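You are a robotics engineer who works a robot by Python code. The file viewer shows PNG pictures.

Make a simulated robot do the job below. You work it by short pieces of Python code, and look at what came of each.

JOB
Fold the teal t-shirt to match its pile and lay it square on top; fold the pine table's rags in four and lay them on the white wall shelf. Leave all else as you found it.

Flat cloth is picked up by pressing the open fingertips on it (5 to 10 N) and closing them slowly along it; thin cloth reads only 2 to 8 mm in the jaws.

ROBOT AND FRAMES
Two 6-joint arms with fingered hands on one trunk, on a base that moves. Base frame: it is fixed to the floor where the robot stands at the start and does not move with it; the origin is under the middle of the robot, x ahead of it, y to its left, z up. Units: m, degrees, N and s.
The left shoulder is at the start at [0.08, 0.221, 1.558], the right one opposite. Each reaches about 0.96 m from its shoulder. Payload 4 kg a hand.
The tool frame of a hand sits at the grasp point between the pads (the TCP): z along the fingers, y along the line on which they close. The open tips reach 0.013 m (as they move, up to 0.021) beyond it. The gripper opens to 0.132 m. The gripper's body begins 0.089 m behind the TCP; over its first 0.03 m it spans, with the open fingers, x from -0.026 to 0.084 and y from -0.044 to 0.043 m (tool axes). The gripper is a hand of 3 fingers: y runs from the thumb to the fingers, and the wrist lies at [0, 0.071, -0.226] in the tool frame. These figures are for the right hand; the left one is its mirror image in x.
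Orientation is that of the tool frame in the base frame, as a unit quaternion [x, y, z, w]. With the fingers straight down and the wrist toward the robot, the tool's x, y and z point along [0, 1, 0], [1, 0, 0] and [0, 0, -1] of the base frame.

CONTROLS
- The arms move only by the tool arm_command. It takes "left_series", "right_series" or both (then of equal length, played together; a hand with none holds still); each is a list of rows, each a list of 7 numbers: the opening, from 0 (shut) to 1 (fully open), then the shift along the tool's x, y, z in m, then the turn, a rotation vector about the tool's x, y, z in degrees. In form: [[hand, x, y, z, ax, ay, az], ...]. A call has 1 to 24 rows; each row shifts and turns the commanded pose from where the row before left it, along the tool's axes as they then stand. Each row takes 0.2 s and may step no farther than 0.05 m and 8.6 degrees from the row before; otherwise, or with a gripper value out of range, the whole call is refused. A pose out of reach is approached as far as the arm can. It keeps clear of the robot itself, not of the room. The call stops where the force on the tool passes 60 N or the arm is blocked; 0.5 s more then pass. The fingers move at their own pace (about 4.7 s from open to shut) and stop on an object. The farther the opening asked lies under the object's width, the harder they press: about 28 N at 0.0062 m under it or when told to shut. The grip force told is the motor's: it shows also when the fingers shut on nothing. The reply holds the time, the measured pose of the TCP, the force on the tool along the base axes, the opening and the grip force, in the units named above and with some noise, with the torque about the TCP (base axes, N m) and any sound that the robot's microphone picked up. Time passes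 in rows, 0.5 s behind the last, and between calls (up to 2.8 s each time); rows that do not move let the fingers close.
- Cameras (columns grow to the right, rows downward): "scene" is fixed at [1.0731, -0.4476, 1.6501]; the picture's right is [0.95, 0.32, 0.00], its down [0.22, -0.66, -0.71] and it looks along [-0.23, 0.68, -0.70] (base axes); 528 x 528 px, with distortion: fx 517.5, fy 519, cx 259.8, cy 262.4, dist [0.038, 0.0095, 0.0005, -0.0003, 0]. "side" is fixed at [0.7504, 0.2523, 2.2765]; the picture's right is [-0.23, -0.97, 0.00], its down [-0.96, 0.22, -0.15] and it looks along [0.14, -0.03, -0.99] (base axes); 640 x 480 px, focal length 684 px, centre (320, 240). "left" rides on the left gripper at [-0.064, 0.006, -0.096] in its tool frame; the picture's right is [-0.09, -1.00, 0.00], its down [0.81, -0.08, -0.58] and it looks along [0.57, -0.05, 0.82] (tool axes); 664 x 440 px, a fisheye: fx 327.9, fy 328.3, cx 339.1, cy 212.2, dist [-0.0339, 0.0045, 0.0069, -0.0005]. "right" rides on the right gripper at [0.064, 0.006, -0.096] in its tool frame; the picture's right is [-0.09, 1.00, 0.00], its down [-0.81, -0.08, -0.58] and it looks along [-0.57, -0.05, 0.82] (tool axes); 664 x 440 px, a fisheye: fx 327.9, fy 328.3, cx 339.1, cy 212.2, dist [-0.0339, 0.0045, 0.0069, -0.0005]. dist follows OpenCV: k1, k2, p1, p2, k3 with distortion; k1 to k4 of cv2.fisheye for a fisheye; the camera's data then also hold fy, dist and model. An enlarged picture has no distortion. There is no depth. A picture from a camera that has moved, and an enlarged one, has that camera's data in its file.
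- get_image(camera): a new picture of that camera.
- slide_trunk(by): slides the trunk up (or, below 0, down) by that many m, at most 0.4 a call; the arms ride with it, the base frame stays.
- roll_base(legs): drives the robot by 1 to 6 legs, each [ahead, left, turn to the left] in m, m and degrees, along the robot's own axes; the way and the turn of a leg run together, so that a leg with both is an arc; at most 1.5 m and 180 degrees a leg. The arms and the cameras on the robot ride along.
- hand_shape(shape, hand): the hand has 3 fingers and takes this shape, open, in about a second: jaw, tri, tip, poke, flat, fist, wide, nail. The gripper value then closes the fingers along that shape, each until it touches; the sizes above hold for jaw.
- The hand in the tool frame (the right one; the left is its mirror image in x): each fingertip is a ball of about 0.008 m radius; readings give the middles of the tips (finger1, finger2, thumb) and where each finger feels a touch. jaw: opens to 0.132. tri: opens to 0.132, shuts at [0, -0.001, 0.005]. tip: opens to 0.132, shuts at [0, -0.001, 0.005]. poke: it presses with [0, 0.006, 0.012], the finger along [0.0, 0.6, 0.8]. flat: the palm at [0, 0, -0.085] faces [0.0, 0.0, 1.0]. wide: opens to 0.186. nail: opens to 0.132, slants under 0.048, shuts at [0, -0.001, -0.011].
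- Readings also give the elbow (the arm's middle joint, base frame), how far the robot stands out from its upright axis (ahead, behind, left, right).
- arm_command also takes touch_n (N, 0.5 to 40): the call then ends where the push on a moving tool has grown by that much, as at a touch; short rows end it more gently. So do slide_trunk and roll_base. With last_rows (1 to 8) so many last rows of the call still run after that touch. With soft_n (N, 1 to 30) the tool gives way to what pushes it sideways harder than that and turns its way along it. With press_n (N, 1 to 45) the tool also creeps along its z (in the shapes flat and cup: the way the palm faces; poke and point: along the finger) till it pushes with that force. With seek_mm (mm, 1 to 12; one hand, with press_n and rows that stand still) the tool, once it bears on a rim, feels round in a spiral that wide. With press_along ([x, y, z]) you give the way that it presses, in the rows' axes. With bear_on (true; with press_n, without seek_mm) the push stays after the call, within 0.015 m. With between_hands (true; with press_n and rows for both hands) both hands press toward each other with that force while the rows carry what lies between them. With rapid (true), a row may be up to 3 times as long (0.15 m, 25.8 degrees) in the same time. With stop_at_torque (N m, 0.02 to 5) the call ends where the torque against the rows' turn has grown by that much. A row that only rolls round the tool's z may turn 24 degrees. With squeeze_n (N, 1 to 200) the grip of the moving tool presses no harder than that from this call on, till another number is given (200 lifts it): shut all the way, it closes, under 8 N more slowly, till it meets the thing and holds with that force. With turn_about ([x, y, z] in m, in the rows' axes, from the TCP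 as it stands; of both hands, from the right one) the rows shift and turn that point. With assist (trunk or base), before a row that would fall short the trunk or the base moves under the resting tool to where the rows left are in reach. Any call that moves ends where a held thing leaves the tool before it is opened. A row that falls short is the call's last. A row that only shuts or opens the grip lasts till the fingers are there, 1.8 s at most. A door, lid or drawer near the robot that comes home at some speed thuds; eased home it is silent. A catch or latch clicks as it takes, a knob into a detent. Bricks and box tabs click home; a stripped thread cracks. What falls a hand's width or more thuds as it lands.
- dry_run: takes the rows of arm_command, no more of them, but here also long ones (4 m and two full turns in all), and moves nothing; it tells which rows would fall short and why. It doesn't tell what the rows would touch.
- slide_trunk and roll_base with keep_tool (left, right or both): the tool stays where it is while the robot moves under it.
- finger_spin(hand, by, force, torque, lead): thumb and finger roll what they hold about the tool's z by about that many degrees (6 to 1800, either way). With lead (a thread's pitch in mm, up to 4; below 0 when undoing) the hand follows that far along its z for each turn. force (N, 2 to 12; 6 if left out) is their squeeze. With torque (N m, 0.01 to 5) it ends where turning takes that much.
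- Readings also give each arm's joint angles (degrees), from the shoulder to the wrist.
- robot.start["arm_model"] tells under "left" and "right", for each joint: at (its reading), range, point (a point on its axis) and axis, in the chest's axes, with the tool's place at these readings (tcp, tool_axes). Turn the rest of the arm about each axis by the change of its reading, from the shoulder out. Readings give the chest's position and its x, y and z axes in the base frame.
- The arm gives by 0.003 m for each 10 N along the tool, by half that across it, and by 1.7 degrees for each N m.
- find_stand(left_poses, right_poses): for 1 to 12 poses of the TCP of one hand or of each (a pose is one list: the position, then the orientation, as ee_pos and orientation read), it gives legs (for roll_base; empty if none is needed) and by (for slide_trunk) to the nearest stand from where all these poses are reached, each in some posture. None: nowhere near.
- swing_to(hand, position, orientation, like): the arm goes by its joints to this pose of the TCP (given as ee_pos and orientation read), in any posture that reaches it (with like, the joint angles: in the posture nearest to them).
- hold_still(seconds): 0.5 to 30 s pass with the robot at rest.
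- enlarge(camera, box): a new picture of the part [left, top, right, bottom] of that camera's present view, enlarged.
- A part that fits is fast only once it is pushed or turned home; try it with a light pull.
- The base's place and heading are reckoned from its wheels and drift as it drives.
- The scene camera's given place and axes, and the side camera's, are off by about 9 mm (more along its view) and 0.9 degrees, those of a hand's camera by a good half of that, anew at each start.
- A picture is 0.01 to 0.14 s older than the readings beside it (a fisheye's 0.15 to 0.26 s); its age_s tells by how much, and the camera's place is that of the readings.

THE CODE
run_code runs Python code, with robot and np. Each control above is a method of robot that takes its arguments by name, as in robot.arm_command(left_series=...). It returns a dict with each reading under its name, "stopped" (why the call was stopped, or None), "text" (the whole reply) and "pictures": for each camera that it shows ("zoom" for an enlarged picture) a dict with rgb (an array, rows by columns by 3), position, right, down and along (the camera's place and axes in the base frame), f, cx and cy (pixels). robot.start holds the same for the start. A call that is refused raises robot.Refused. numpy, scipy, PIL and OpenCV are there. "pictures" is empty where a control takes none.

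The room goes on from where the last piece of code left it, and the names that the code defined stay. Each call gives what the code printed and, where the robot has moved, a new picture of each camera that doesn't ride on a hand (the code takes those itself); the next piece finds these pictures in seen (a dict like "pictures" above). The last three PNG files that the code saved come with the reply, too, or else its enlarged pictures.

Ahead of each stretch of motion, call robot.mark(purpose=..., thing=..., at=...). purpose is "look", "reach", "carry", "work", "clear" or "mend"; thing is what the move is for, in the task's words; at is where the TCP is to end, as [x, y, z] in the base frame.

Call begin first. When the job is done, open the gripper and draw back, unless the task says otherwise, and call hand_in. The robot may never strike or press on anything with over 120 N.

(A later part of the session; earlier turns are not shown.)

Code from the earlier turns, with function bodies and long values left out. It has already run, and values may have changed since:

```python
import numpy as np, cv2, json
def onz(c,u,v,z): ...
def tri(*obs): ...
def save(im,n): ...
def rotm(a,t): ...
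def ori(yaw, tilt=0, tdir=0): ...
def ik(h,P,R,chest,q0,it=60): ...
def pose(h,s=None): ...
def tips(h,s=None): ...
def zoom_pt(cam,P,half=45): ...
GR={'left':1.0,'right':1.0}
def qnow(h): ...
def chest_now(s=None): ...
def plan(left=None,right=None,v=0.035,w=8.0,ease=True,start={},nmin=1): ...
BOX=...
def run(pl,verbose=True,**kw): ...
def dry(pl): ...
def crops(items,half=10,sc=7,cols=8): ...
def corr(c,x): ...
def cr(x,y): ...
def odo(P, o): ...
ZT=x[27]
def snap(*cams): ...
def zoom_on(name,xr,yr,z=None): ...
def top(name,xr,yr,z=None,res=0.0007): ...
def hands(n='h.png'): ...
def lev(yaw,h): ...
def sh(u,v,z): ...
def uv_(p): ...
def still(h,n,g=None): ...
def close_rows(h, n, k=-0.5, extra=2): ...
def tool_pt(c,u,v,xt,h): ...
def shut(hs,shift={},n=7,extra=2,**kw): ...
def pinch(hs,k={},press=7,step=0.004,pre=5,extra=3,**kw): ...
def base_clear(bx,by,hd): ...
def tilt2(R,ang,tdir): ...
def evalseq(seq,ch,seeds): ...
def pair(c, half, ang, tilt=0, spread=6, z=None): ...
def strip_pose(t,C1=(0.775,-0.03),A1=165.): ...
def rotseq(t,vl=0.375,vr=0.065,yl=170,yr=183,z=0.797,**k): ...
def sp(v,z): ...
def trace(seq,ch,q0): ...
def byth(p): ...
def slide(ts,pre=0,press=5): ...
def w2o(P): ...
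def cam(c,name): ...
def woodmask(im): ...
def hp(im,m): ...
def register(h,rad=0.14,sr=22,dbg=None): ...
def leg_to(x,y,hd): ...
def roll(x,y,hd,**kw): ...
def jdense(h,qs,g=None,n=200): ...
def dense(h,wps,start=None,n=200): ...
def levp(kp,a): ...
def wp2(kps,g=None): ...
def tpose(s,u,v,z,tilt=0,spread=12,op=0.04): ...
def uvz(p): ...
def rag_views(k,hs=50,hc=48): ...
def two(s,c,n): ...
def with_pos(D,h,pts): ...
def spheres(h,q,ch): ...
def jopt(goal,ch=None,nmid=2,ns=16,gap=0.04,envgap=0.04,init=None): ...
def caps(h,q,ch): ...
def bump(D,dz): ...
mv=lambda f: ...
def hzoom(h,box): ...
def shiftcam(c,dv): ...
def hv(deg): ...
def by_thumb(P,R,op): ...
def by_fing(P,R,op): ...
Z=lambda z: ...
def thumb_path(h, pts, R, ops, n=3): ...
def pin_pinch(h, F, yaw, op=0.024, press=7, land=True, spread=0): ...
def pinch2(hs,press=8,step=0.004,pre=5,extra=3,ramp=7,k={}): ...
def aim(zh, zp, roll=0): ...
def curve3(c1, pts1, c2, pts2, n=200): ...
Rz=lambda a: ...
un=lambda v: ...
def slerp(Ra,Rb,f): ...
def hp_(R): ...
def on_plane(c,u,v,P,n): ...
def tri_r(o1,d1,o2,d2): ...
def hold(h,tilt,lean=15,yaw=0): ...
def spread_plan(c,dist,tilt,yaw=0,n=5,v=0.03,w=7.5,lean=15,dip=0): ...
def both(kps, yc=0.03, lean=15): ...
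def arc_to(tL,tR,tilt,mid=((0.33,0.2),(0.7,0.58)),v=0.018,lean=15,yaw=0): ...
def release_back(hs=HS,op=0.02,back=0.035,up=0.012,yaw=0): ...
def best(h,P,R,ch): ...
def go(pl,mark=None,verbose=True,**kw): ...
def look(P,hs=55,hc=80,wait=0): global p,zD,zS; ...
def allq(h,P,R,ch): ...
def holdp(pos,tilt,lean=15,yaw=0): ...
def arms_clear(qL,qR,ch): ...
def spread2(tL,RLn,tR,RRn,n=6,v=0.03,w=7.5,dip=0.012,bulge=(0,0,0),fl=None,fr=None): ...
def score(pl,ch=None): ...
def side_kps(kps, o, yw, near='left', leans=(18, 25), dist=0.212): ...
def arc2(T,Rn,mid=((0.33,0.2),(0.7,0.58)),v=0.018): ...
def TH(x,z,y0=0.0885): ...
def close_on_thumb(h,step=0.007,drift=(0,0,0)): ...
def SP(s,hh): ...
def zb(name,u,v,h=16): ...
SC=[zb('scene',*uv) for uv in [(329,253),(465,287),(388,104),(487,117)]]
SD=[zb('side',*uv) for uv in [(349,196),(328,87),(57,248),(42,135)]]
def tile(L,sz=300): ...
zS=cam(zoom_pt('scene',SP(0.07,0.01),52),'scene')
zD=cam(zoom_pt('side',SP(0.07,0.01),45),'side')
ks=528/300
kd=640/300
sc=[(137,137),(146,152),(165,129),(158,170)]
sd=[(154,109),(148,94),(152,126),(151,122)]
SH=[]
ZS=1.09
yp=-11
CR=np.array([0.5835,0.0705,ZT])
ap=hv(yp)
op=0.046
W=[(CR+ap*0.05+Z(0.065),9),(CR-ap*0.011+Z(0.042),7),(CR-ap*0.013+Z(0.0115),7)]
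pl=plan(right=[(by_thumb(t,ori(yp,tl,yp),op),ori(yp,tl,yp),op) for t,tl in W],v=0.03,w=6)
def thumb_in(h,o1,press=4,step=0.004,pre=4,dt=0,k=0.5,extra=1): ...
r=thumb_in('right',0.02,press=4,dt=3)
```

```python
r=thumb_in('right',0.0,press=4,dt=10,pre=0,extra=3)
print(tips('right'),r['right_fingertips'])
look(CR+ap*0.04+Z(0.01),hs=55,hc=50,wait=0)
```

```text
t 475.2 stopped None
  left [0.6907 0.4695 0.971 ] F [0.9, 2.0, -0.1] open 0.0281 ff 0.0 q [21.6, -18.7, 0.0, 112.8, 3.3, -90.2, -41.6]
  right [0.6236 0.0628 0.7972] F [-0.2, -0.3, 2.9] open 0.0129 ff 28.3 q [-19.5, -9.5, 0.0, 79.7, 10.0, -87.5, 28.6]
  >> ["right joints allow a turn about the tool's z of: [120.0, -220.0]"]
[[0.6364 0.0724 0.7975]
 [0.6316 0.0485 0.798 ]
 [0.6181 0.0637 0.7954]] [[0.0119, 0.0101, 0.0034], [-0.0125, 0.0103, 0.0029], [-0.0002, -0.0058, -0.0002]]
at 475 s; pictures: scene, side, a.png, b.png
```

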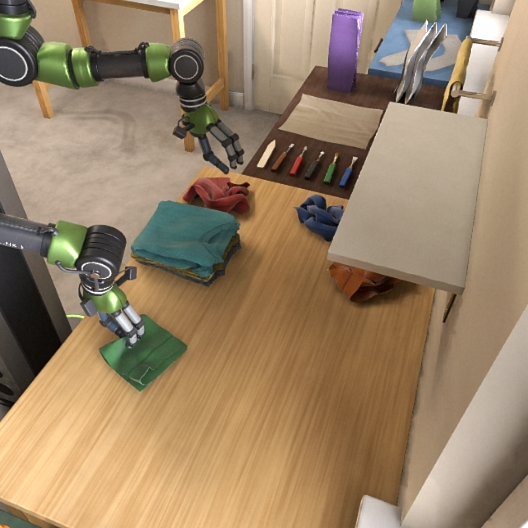

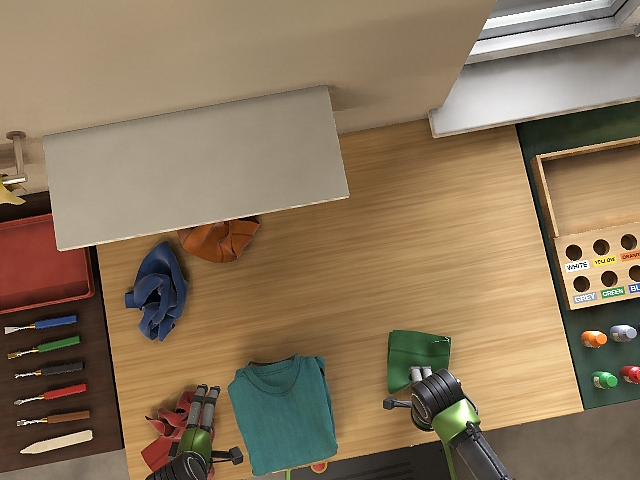

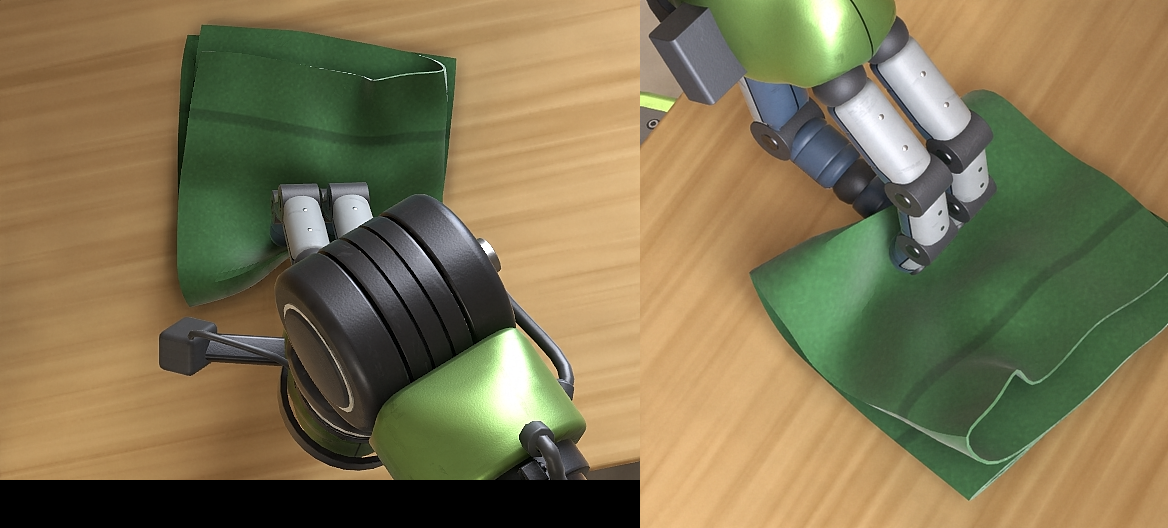

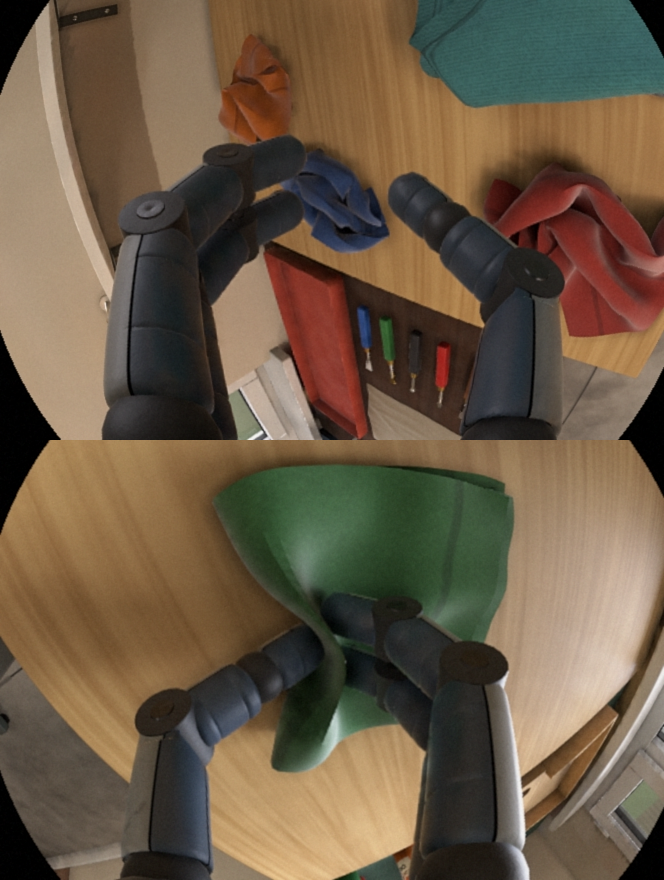

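```python
z=hzoom('right',[200,20,460,340]);save(z['rgb'],'a.png')
save(top('side',(0.52,0.78),(-0.06,0.18),z=ZT+0.008,res=0.0004),'c.png')
z=hzoom('left',[0,0,664,440])
```

```text
at 475 s; pictures: a.png, c.png
```

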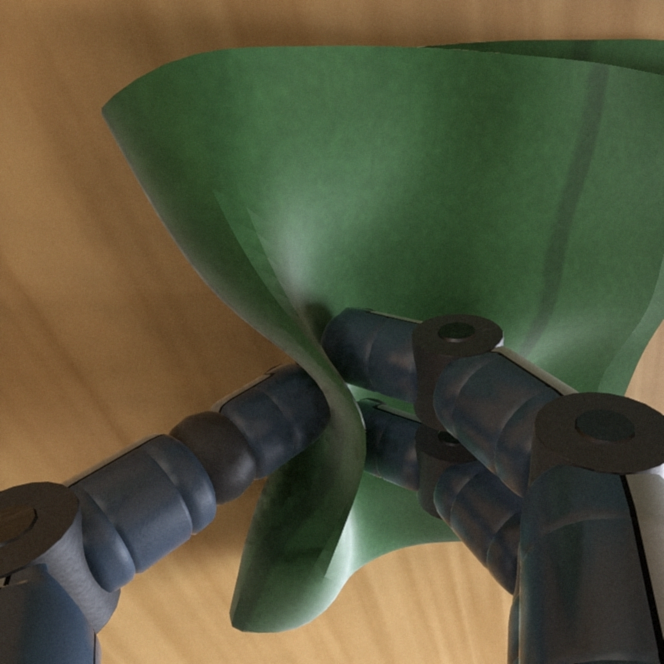

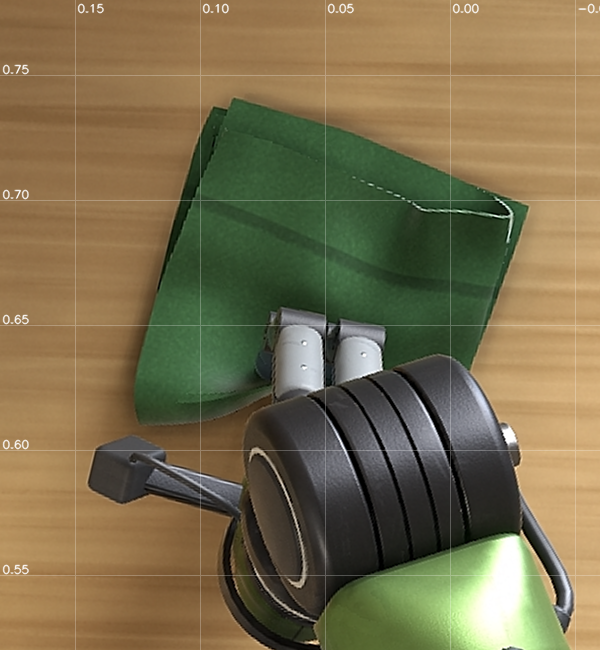

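```python
P,R=pose('right')
W=[((0.632,0.061,0.83),-11,27),((0.66,0.062,0.885),-10,36),((0.73,0.09,0.99),-6,46),((0.84,0.16,1.14),0,54),((0.94,0.20,1.225),2,58)]
pl=plan(right=[(np.array(p_),ori(y_,t_,y_),0) for p_,y_,t_ in W],v=0.032,w=6)
r=go(pl,('carry','green rag'))
P,R=pose('right')
look(P+np.array([0.02,0,-0.05]),hs=70,hc=75,wait=0)
```

```text
rows 20 bad [] 0 margin {'right': (6, 4, 15)} dq {'right': 6} arms (np.float64(0.236), 'cam', 'cam', 8) env (np.float64(0.09), 'R', 'palm', 'table', 0) qend {'right': [-27, 26, 99, -8, -108, 21]}
t 479.8 stopped None
  left [0.6909 0.4699 0.9708] F [1.0, 1.8, -0.5] open 0.0281 ff 0.2 q [21.7, -18.9, 0.0, 113.0, 3.3, -90.1, -41.7]
  right [0.939  0.2023 1.2245] F [1.5, 0.6, -2.2] open 0.0125 ff 27.8 q [-27.3, 24.9, 0.0, 100.5, -7.9, -108.7, 21.3]
  >> ["right joints allow a turn about the tool's z of: [140.0, -190.0]"]
at 481 s; pictures: scene, side, a.png, b.png
```

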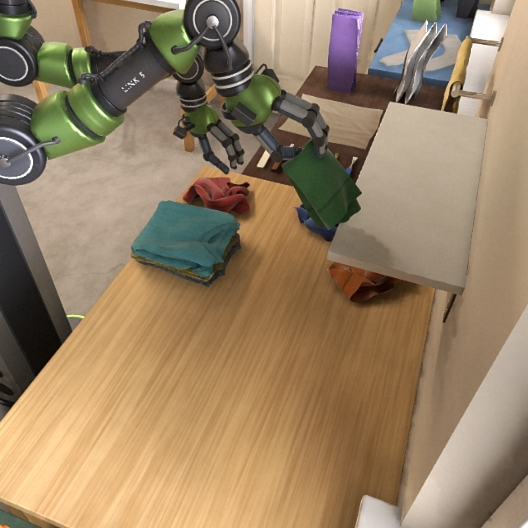

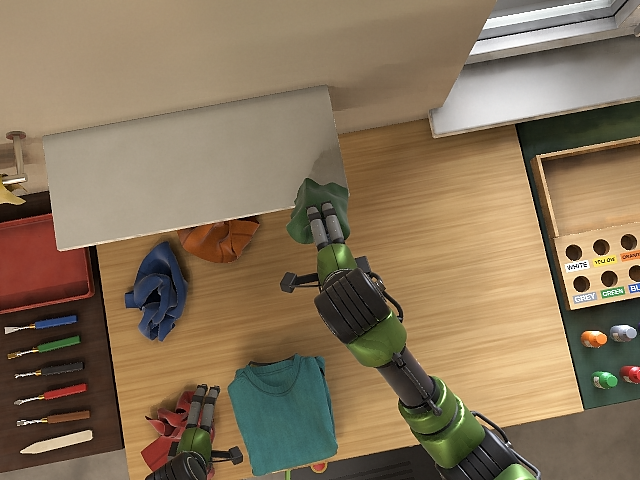

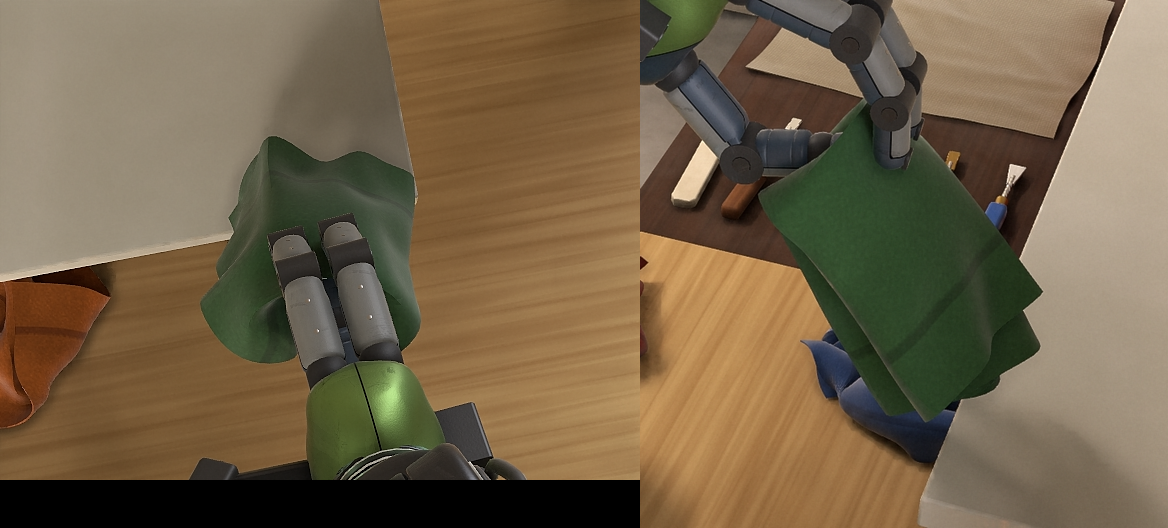

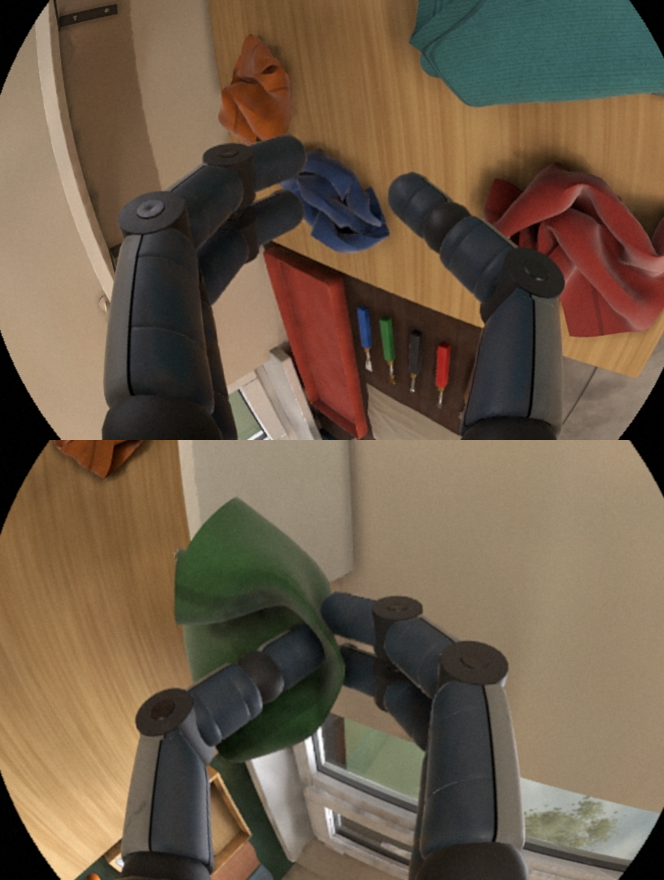

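```python
print(tri((zS,1041-640,291),(zD,272,137)))
print(tri((zS,926-640,422),(zD,413,178)))
print(tri((zS,759-640,194),(zD,418,330)))
print(tri((zS,1039-640,349),(zD,230,217)),tri((zS,998-640,383),(zD,230,217)))
ch=chest_now();print(ch[0])
for P_ in [(1.14,0.22,1.225),(1.15,0.22,1.20),(1.12,0.22,1.18),(1.08,0.22,1.145),(1.04,0.22,1.115),(0.99,0.22,1.115)]:
    for t in [40,45,50,55,60,65]:
        q,e=ik('right',np.array(P_),ori(0,t,0),ch,qnow('right'));print(P_,t,np.round(q).astype(int),round(e,3))
```

```text
(array([1.0182, 0.2086, 1.1652]), [0.0008, 0.0008])
(array([0.9877, 0.1433, 1.1341]), [0.0016, 0.0016])
(array([0.9015, 0.1647, 1.218 ]), [0.0014, 0.0014])
(array([1.0084, 0.2387, 1.1047]), [0.0126, 0.0126]) (array([1.0024, 0.2362, 1.0847]), [0.0024, 0.0024])
[0.2672 0.1922 1.5613]
(1.14, 0.22, 1.225) 40 [-20  70  22   0 -92  19] 0.039
(1.14, 0.22, 1.225) 45 [-20  70  22  -2 -87  20] 0.024
(1.14, 0.22, 1.225) 50 [-21  68  24  -3 -82  20] 0.008
(1.14, 0.22, 1.225) 55 [-21  65  26  -5 -78  21] 0.0
(1.14, 0.22, 1.225) 60 [-21  59  37  -7 -77  22] 0.0
(1.14, 0.22, 1.225) 65 [-22  54  43  -9 -75  22] 0.0
(1.15, 0.22, 1.2) 40 [-19  69  22   0 -90  19] 0.052
(1.15, 0.22, 1.2) 45 [-20  68  22  -2 -85  20] 0.037
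(1.15, 0.22, 1.2) 50 [-20  67  22  -3 -79  20] 0.024
(1.15, 0.22, 1.2) 55 [-21  67  20  -5 -72  21] 0.017
(1.15, 0.22, 1.2) 60 [-21  65  20  -8 -67  23] 0.0
(1.15, 0.22, 1.2) 65 [-22  58  32 -10 -67  23] 0.0
(1.12, 0.22, 1.18) 40 [-20  67  22   0 -88  20] 0.029
(1.12, 0.22, 1.18) 45 [-21  66  22  -2 -83  20] 0.015
(1.12, 0.22, 1.18) 50 [-21  67  18  -4 -75  22] 0.0
(1.12, 0.22, 1.18) 55 [-22  58  34  -5 -78  22] 0.0
(1.12, 0.22, 1.18) 60 [-22  53  41  -8 -76  23] 0.0
(1.12, 0.22, 1.18) 65 [-23  49  46 -10 -72  23] 0.0
(1.08, 0.22, 1.145) 40 [-21  68  12   0 -80  21] 0.0
(1.08, 0.22, 1.145) 45 [-22  56  35  -2 -86  22] 0.0
(1.08, 0.22, 1.145) 50 [-22  51  43  -4 -85  22] 0.0
(1.08, 0.22, 1.145) 55 [-23  47  49  -6 -82  23] 0.0
(1.08, 0.22, 1.145) 60 [-23  43  54  -8 -79  24] 0.0
(1.08, 0.22, 1.145) 65 [-24  40  57 -10 -74  25] 0.0
(1.04, 0.22, 1.115) 40 [-22  50  43   0 -93  22] 0.0
(1.04, 0.22, 1.115) 45 [-23  46  50  -2 -91  23] 0.0
(1.04, 0.22, 1.115) 50 [-24  42  55  -4 -88  23] 0.0
(1.04, 0.22, 1.115) 55 [-24  38  60  -6 -84  24] 0.0
(1.04, 0.22, 1.115) 60 [-25  35  63  -8 -80  25] 0.0
(1.04, 0.22, 1.115) 65 [-26  33  65 -11 -75  26] 0.0
(0.99, 0.22, 1.115) 40 [ -24   40   63    0 -102   24] 0.0
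(0.99, 0.22, 1.115) 45 [-25  36  67  -2 -99  24] 0.0
(0.99, 0.22, 1.115) 50 [-26  33  71  -4 -95  25] 0.0
(0.99, 0.22, 1.115) 55 [-26  30  74  -7 -91  25] 0.0
(0.99, 0.22, 1.115) 60 [-27  27  76  -9 -86  26] 0.0
(0.99, 0.22, 1.115) 65 [-28  25  77 -11 -80  27] 0.0
at 481 s; pictures: none, as the robot has not moved
```

```python
W=[((1.02,0.213,1.238),1,60),((1.095,0.22,1.228),0,62),((1.108,0.222,1.20),0,62),((1.10,0.222,1.175),0,61)]
pl=plan(right=[(np.array(p_),ori(y_,t_,y_),0) for p_,y_,t_ in W],v=0.022,w=6)
r=go(pl,('carry','green rag'))
P,R=pose('right')
look(P+np.array([0.02,0,-0.05]),hs=70,hc=75,wait=0)
```

```text
rows 12 bad [] 0 margin {'right': (7, 4, 0)} dq {'right': 7} arms (np.float64(0.289), 'upper', 'upper', 0) env (np.float64(0.048), 'R', 'fing', 'shelf', 11) qend {'right': [-23, 47, 51, -8, -79, 23]}
t 484.2 stopped None
  left [0.691  0.47   0.9707] F [0.9, 2.1, -0.1] open 0.0281 ff 0.0 q [21.7, -18.9, 0.0, 113.1, 3.3, -90.1, -41.7]
  right [1.1004 0.2215 1.1757] F [1.5, 0.3, -1.9] open 0.0125 ff 28.1 q [-23.3, 46.4, 0.0, 52.9, -8.6, -79.8, 23.3]
  >> ["right joints allow a turn about the tool's z of: [130.0, -210.0]"]
at 484 s; pictures: scene, side, a.png, b.png
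```

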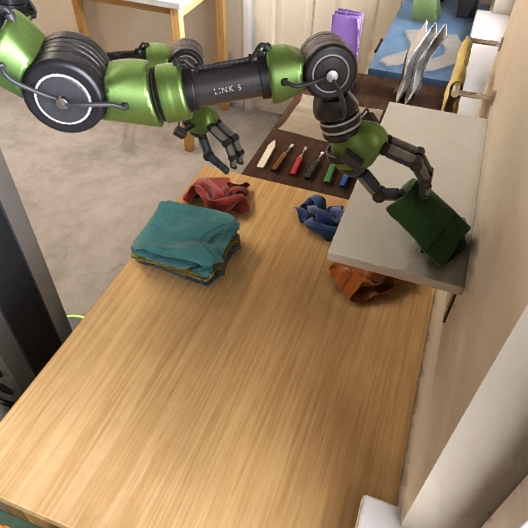

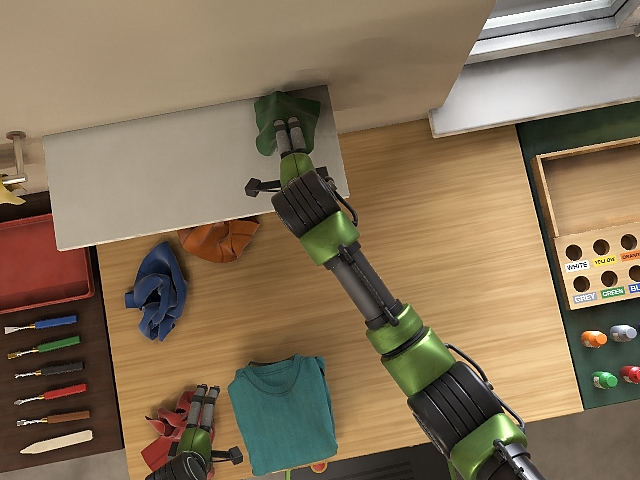

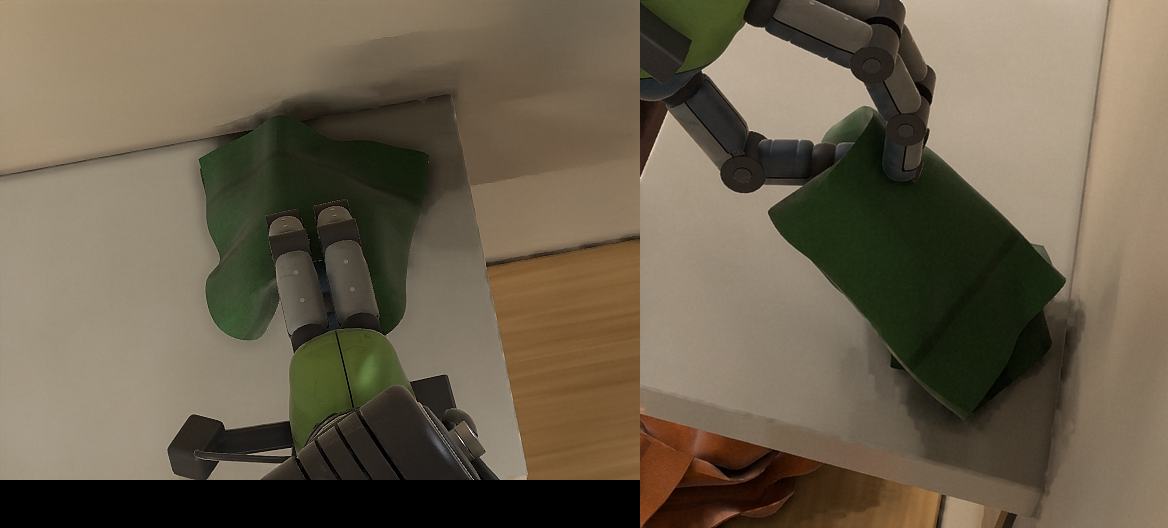

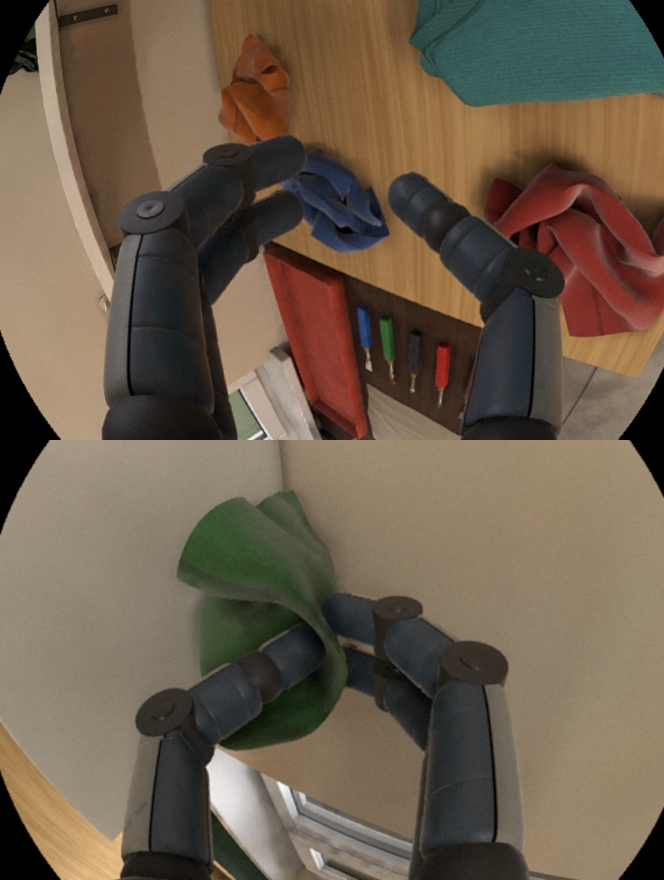

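```python
zS=cam(zoom_pt('scene',(1.15,0.19,1.11),40),'scene');im=np.clip((zS['rgb']/255.)**0.55*255,0,255).astype(np.uint8);save(im,'a.png')
z=hzoom('right',[140,20,400,320]);save(np.clip((z['rgb']/255.)**0.7*255,0,255).astype(np.uint8),'b.png')
```

```text
at 484 s; pictures: a.png, b.png
```

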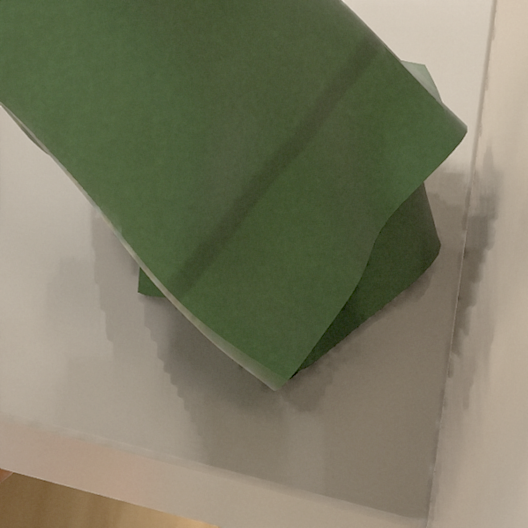

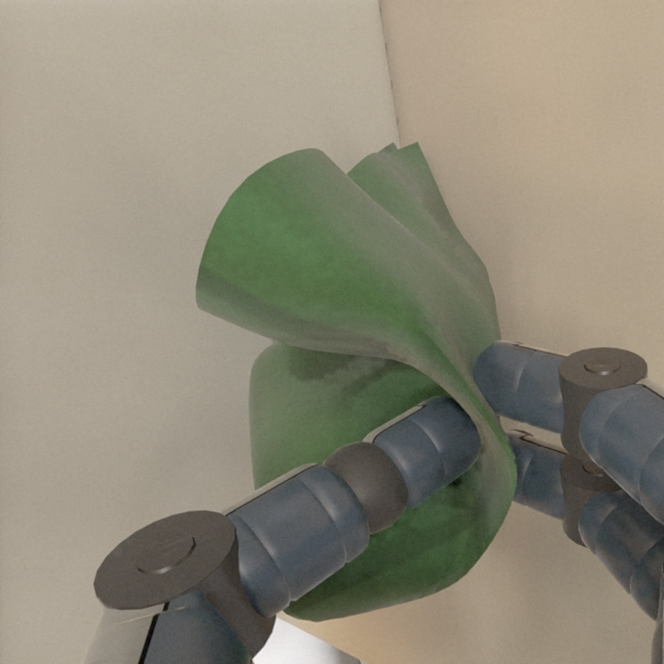

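```python
print([np.round(onz(zS,u,v,ZS+0.003),3) for u,v in [(138,292),(290,378),(440,255)]])
W=[((1.075,0.223,1.168),0,60),((1.052,0.224,1.152),0,57),((1.04,0.224,1.14),0,54)]
pl=plan(right=[(np.array(p_),ori(y_,t_,y_),0) for p_,y_,t_ in W],v=0.012,w=4)
r=go(pl,('carry','green rag'))
P,R=pose('right')
look(np.array([1.09,0.22,1.11]),hs=70,hc=65,wait=0)
def bright(im,g=0.6): return np.clip((im/255.)**g*255,0,255).astype(np.uint8)
save(bright(zS['rgb']),'c.png')
```

```text
[array([1.128, 0.186, 1.093]), array([1.165, 0.169, 1.093]), array([1.195, 0.224, 1.093])]
rows 7 bad [] 0 margin {'right': (26, 4, 6)} dq {'right': 3} arms (np.float64(0.291), 'wrist', 'fore', 5) env (np.float64(0.018), 'R', 'fing', 'shelf', 6) qend {'right': [-25, 40, 62, -6, -89, 24]}
t 486.0 stopped None
  left [0.6911 0.4699 0.9707] F [0.9, 1.5, -0.3] open 0.0281 ff 0.0 q [21.7, -18.9, 0.0, 113.0, 3.3, -90.1, -41.7]
  right [1.0393 0.2234 1.14  ] F [1.0, 0.7, -1.8] open 0.0125 ff 27.9 q [-24.6, 38.7, 0.0, 64.1, -5.4, -89.7, 23.8]
  >> ["right joints allow a turn about the tool's z of: [130.0, -200.0]"]
at 486 s; pictures: scene, side, a.png, b.png, c.png
```

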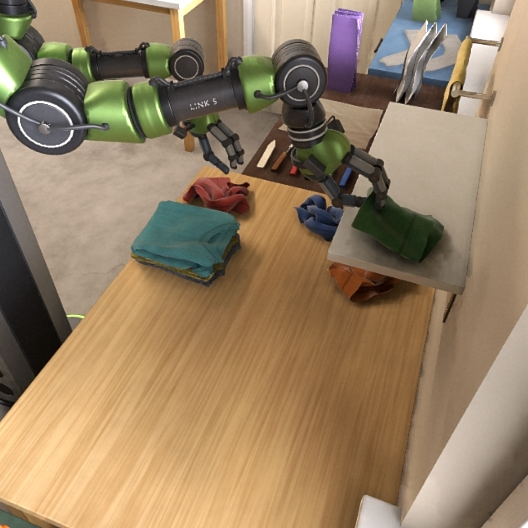

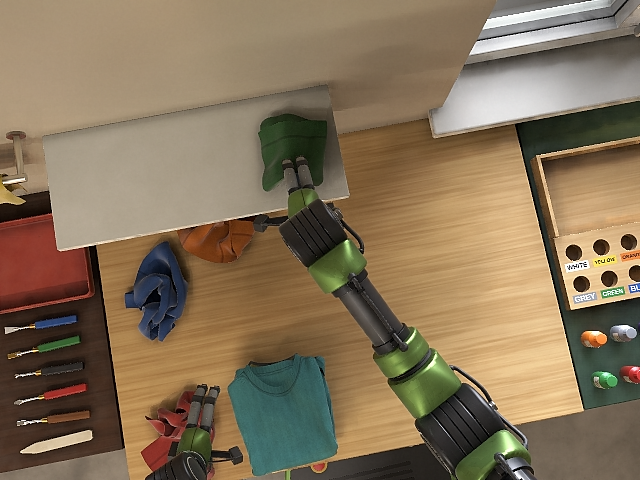

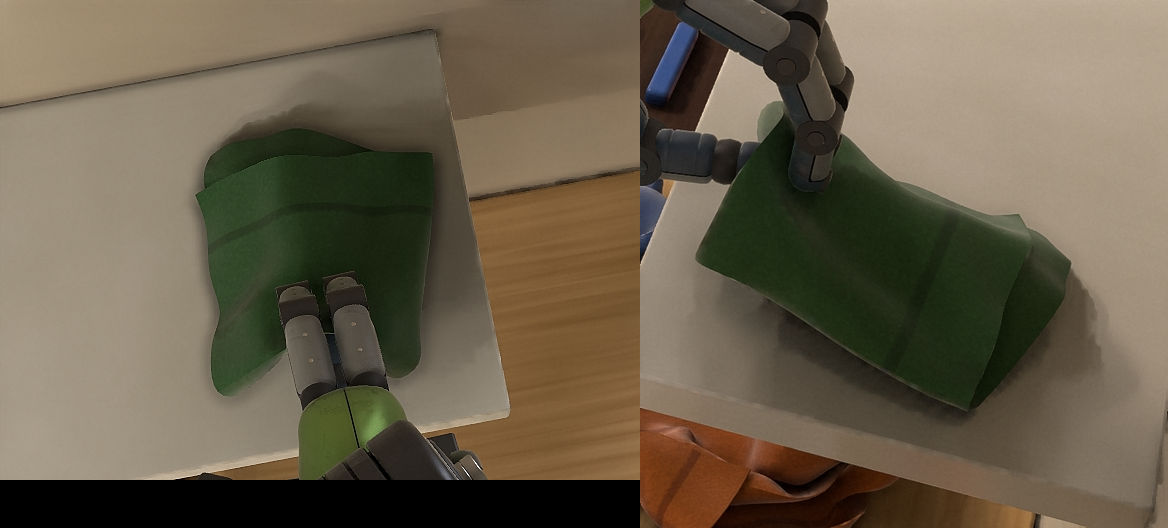

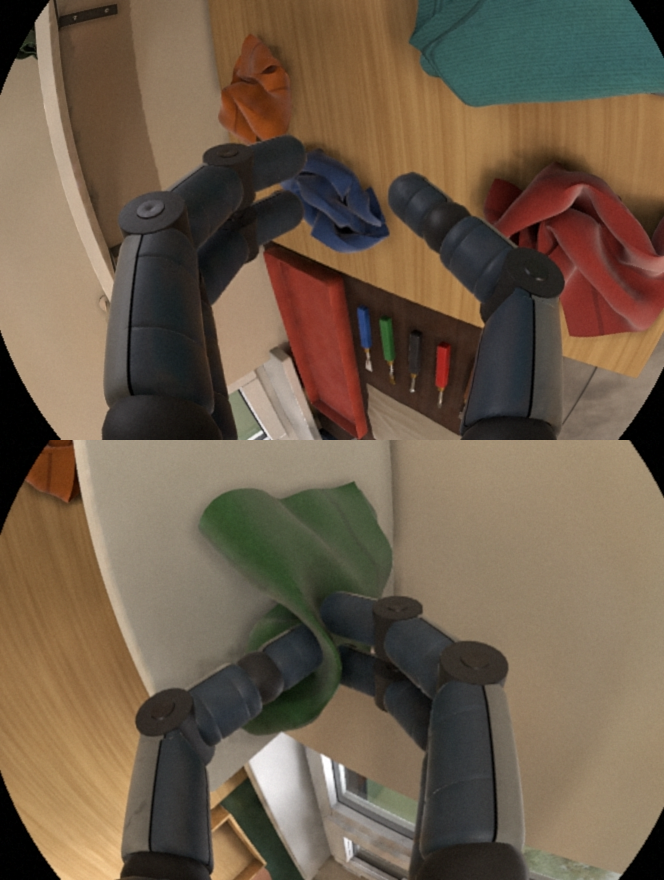

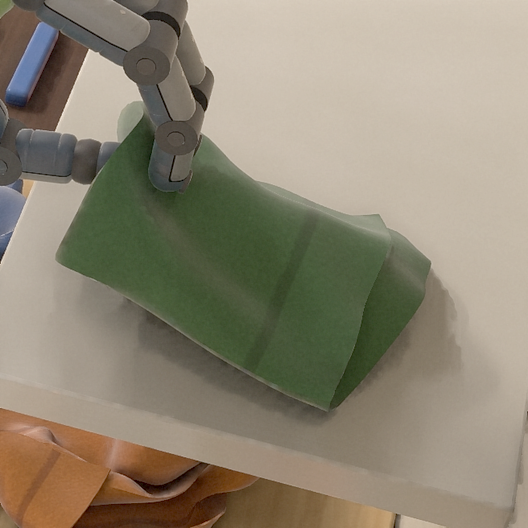

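```python
z=hzoom('right',[170,20,450,320]);save(bright(z['rgb'],0.7),'a.png')
save(bright(top('side',(0.98,1.2),(0.12,0.32),z=ZS+0.008,res=0.00035)),'b.png')
zS=cam(zoom_pt('scene',(1.10,0.19,1.10),42),'scene');save(bright(zS['rgb'],0.5),'c.png')
```

```text
at 486 s; pictures: a.png, b.png, c.png
```

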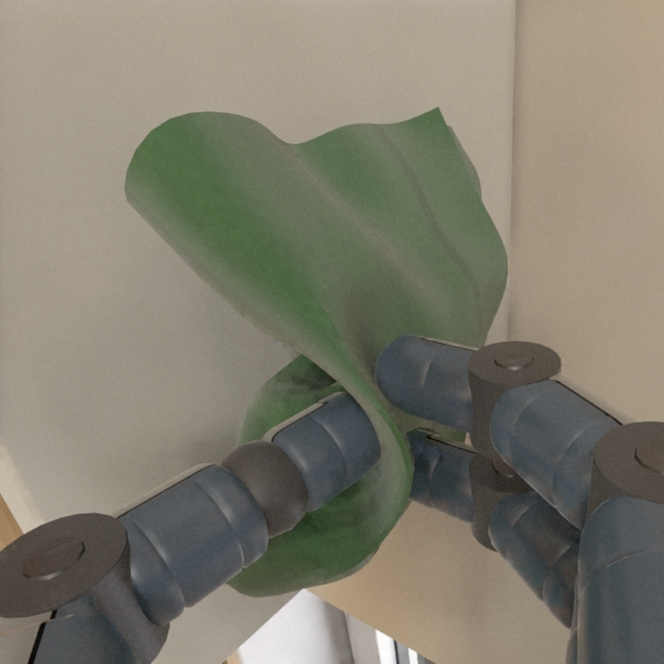

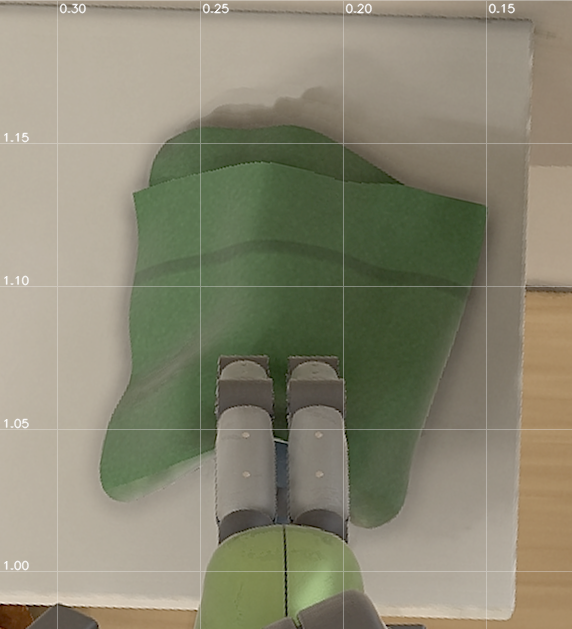

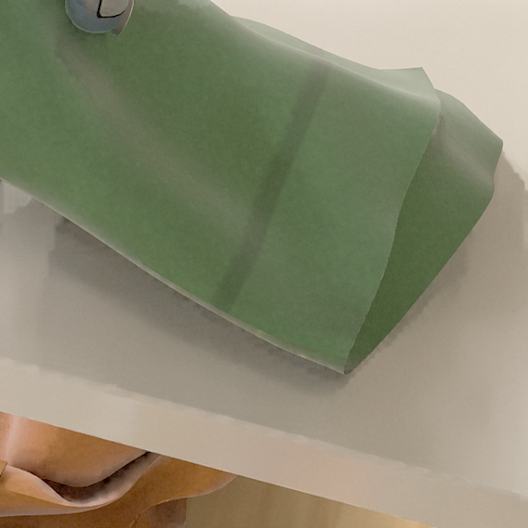

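```python
def rolled(yaw,tilt,a): return ori(yaw,tilt,yaw)@rotm([0,0,1],np.radians(a))
for sgn in (-1,1):
    q=qnow('right')
    print('sgn',sgn)
    for P_,t,a in [((1.05,0.224,1.18),55,0),((1.04,0.224,1.23),50,20),((1.03,0.224,1.24),48,50),((1.03,0.224,1.24),46,90),((1.04,0.224,1.24),45,130),((1.06,0.224,1.23),45,160),((1.09,0.224,1.21),45,180),((1.08,0.224,1.17),45,180),((1.04,0.224,1.12),45,180),((1.04,0.224,1.12),35,180),((1.04,0.224,1.12),25,180)]:
        q,e=ik('right',np.array(P_),rolled(0,t,sgn*a),ch,q);print(P_,t,a,np.round(q).astype(int),round(e,3))
```

```text
sgn -1
(1.05, 0.224, 1.18) 55 0 [-24  42  64  -6 -92  23] 0.0
(1.04, 0.224, 1.23) 50 20 [ -26   47   65  -17 -106    6] 0.0
(1.03, 0.224, 1.24) 48 50 [ -29   47   65  -37 -107  -21] 0.0
(1.03, 0.224, 1.24) 46 90 [-32  43  67 -57 -94 -54] 0.0
(1.04, 0.224, 1.24) 45 130 [-31  37  73 -65 -70 -84] 0.0
(1.06, 0.224, 1.23) 45 160 [ -29   35   73  -63  -47 -107] 0.0
(1.09, 0.224, 1.21) 45 180 [ -25   36   66  -56  -31 -125] 0.0
(1.08, 0.224, 1.17) 45 180 [ -26   34   63  -65  -28 -116] 0.0
(1.04, 0.224, 1.12) 45 180 [ -28   27   66  -73  -29 -107] 0.0
(1.04, 0.224, 1.12) 35 180 [ -27   31   66  -50  -34 -128] 0.0
(1.04, 0.224, 1.12) 25 180 [ -25   36   63  -35  -42 -141] 0.0
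sgn 1
(1.05, 0.224, 1.18) 55 0 [-24  42  64  -6 -92  23] 0.0
(1.04, 0.224, 1.23) 50 20 [-22  44  71   8 -99  38] 0.0
(1.03, 0.224, 1.24) 48 50 [-20  39  79  21 -90  63] 0.0
(1.03, 0.224, 1.24) 46 90 [-19  33  85  28 -67  93] 0.0
(1.04, 0.224, 1.24) 45 130 [-22  30  86  14 -41 133] 0.0
(1.06, 0.224, 1.23) 45 160 [-24  31  79 -23 -29 172] 0.088
(1.09, 0.224, 1.21) 45 180 [-28  40  65 -55 -34 172] 0.329
(1.08, 0.224, 1.17) 45 180 [-29  39  62 -62 -33 172] 0.375
(1.04, 0.224, 1.12) 45 180 [-33  33  64 -69 -35 172] 0.418
(1.04, 0.224, 1.12) 35 180 [-29  35  65 -49 -37 172] 0.317
(1.04, 0.224, 1.12) 25 180 [-26  39  60 -35 -43 172] 0.258
at 486 s; pictures: none, as the robot has not moved
```

```python
W=[((1.05,0.224,1.185),54,0),((1.04,0.224,1.228),50,-15),((1.03,0.224,1.243),48,-50),((1.03,0.224,1.245),46,-90),((1.04,0.224,1.24),46,-130),((1.055,0.224,1.228),47,-160),((1.07,0.224,1.215),48,-180)]
pl=plan(right=[(np.array(p_),rolled(0,t_,a),0) for p_,t_,a in W],v=0.025,w=8)
r=go(pl,('mend','green rag'))
P,R=pose('right')
look(P+np.array([0.03,0,-0.05]),hs=70,hc=70,wait=0)
```

```text
rows 27 bad [] 0 margin {'right': (7, 4, 5)} dq {'right': 7} arms (np.float64(0.248), 'wrist', 'fore', 17) env (np.float64(0.027), 'R', 'fing', 'shelf', 0) qend {'right': [-26, 32, 73, -59, -31, -123]}
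  >> ["right joints allow a turn about the tool's z of: [230.0, -110.0]"]
t 492.9 stopped None
  left [0.691  0.4699 0.9707] F [0.8, 1.8, -0.5] open 0.0281 ff 0.0 q [21.7, -18.9, 0.0, 113.0, 3.3, -90.1, -41.7]
  right [1.0702 0.2244 1.2146] F [1.1, 0.3, -1.3] open 0.0122 ff 27.6 q [-26.6, 31.5, 0.0, 73.7, -58.9, -31.2, -124.4]
  >> ["right joints allow a turn about the tool's z of: [320.0, -10.0]"]
at 493 s; pictures: scene, side, a.png, b.png
```

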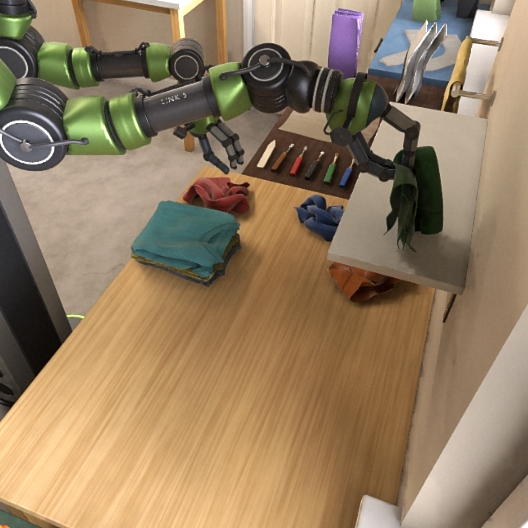

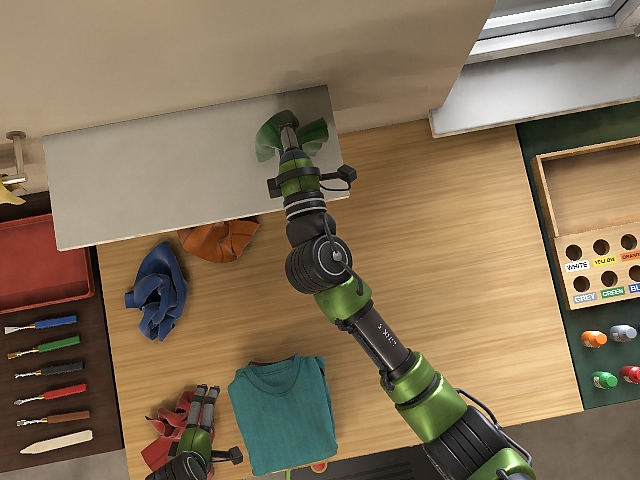

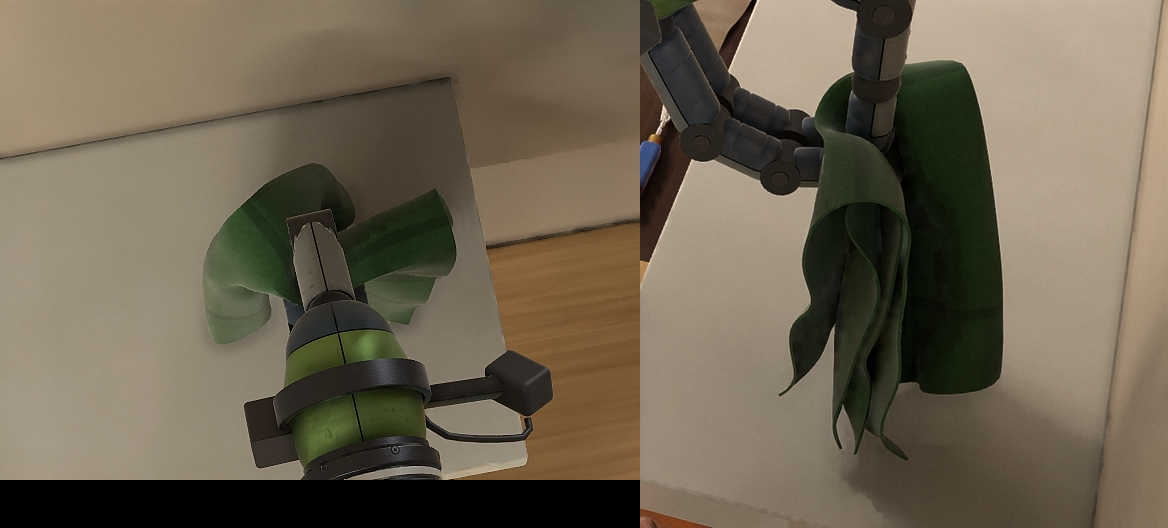

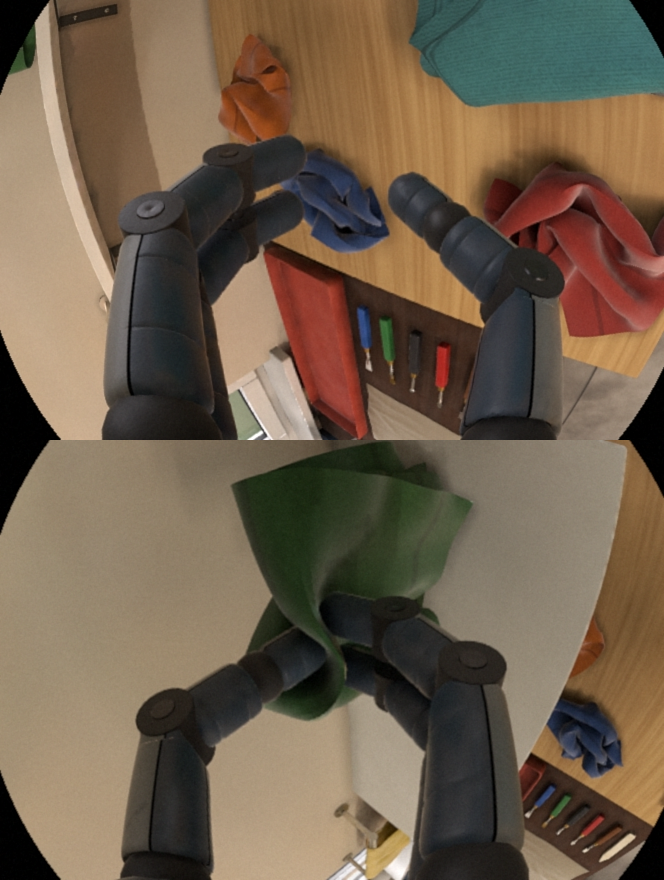

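```python
W=[((1.04,0.224,1.235),47,-150),((1.0,0.224,1.245),48,-100),((0.955,0.224,1.24),52,-50),((0.915,0.224,1.215),56,-12),((0.90,0.224,1.175),56,0),((0.905,0.224,1.145),55,0)]
pl=plan(right=[(np.array(p_),rolled(0,t_,a),0) for p_,t_,a in W],v=0.028,w=8.2)
r=go(pl,('mend','green rag'))
P,R=pose('right')
look(P+np.array([0.03,0,-0.05]),hs=70,hc=70,wait=0)
```

```text
rows 25 bad [('right', 18, np.float64(0.004))] 1 margin {'right': (0, 4, 17)} dq {'right': 8} arms (np.float64(0.226), 'wrist', 'wrist', 24) env (np.float64(0.087), 'R', 'fing', 'shelf', 24) qend {'right': [-31, 20, 95, -8, -102, 29]}
NOT RUN every row is in reach
right fingertips at the last pose, as now bent (base frame): [[0.909, 0.237, 1.159], [0.909, 0.213, 1.159], [0.897, 0.225, 1.149]]
at 493 s; pictures: scene, side, a.png, b.png
```

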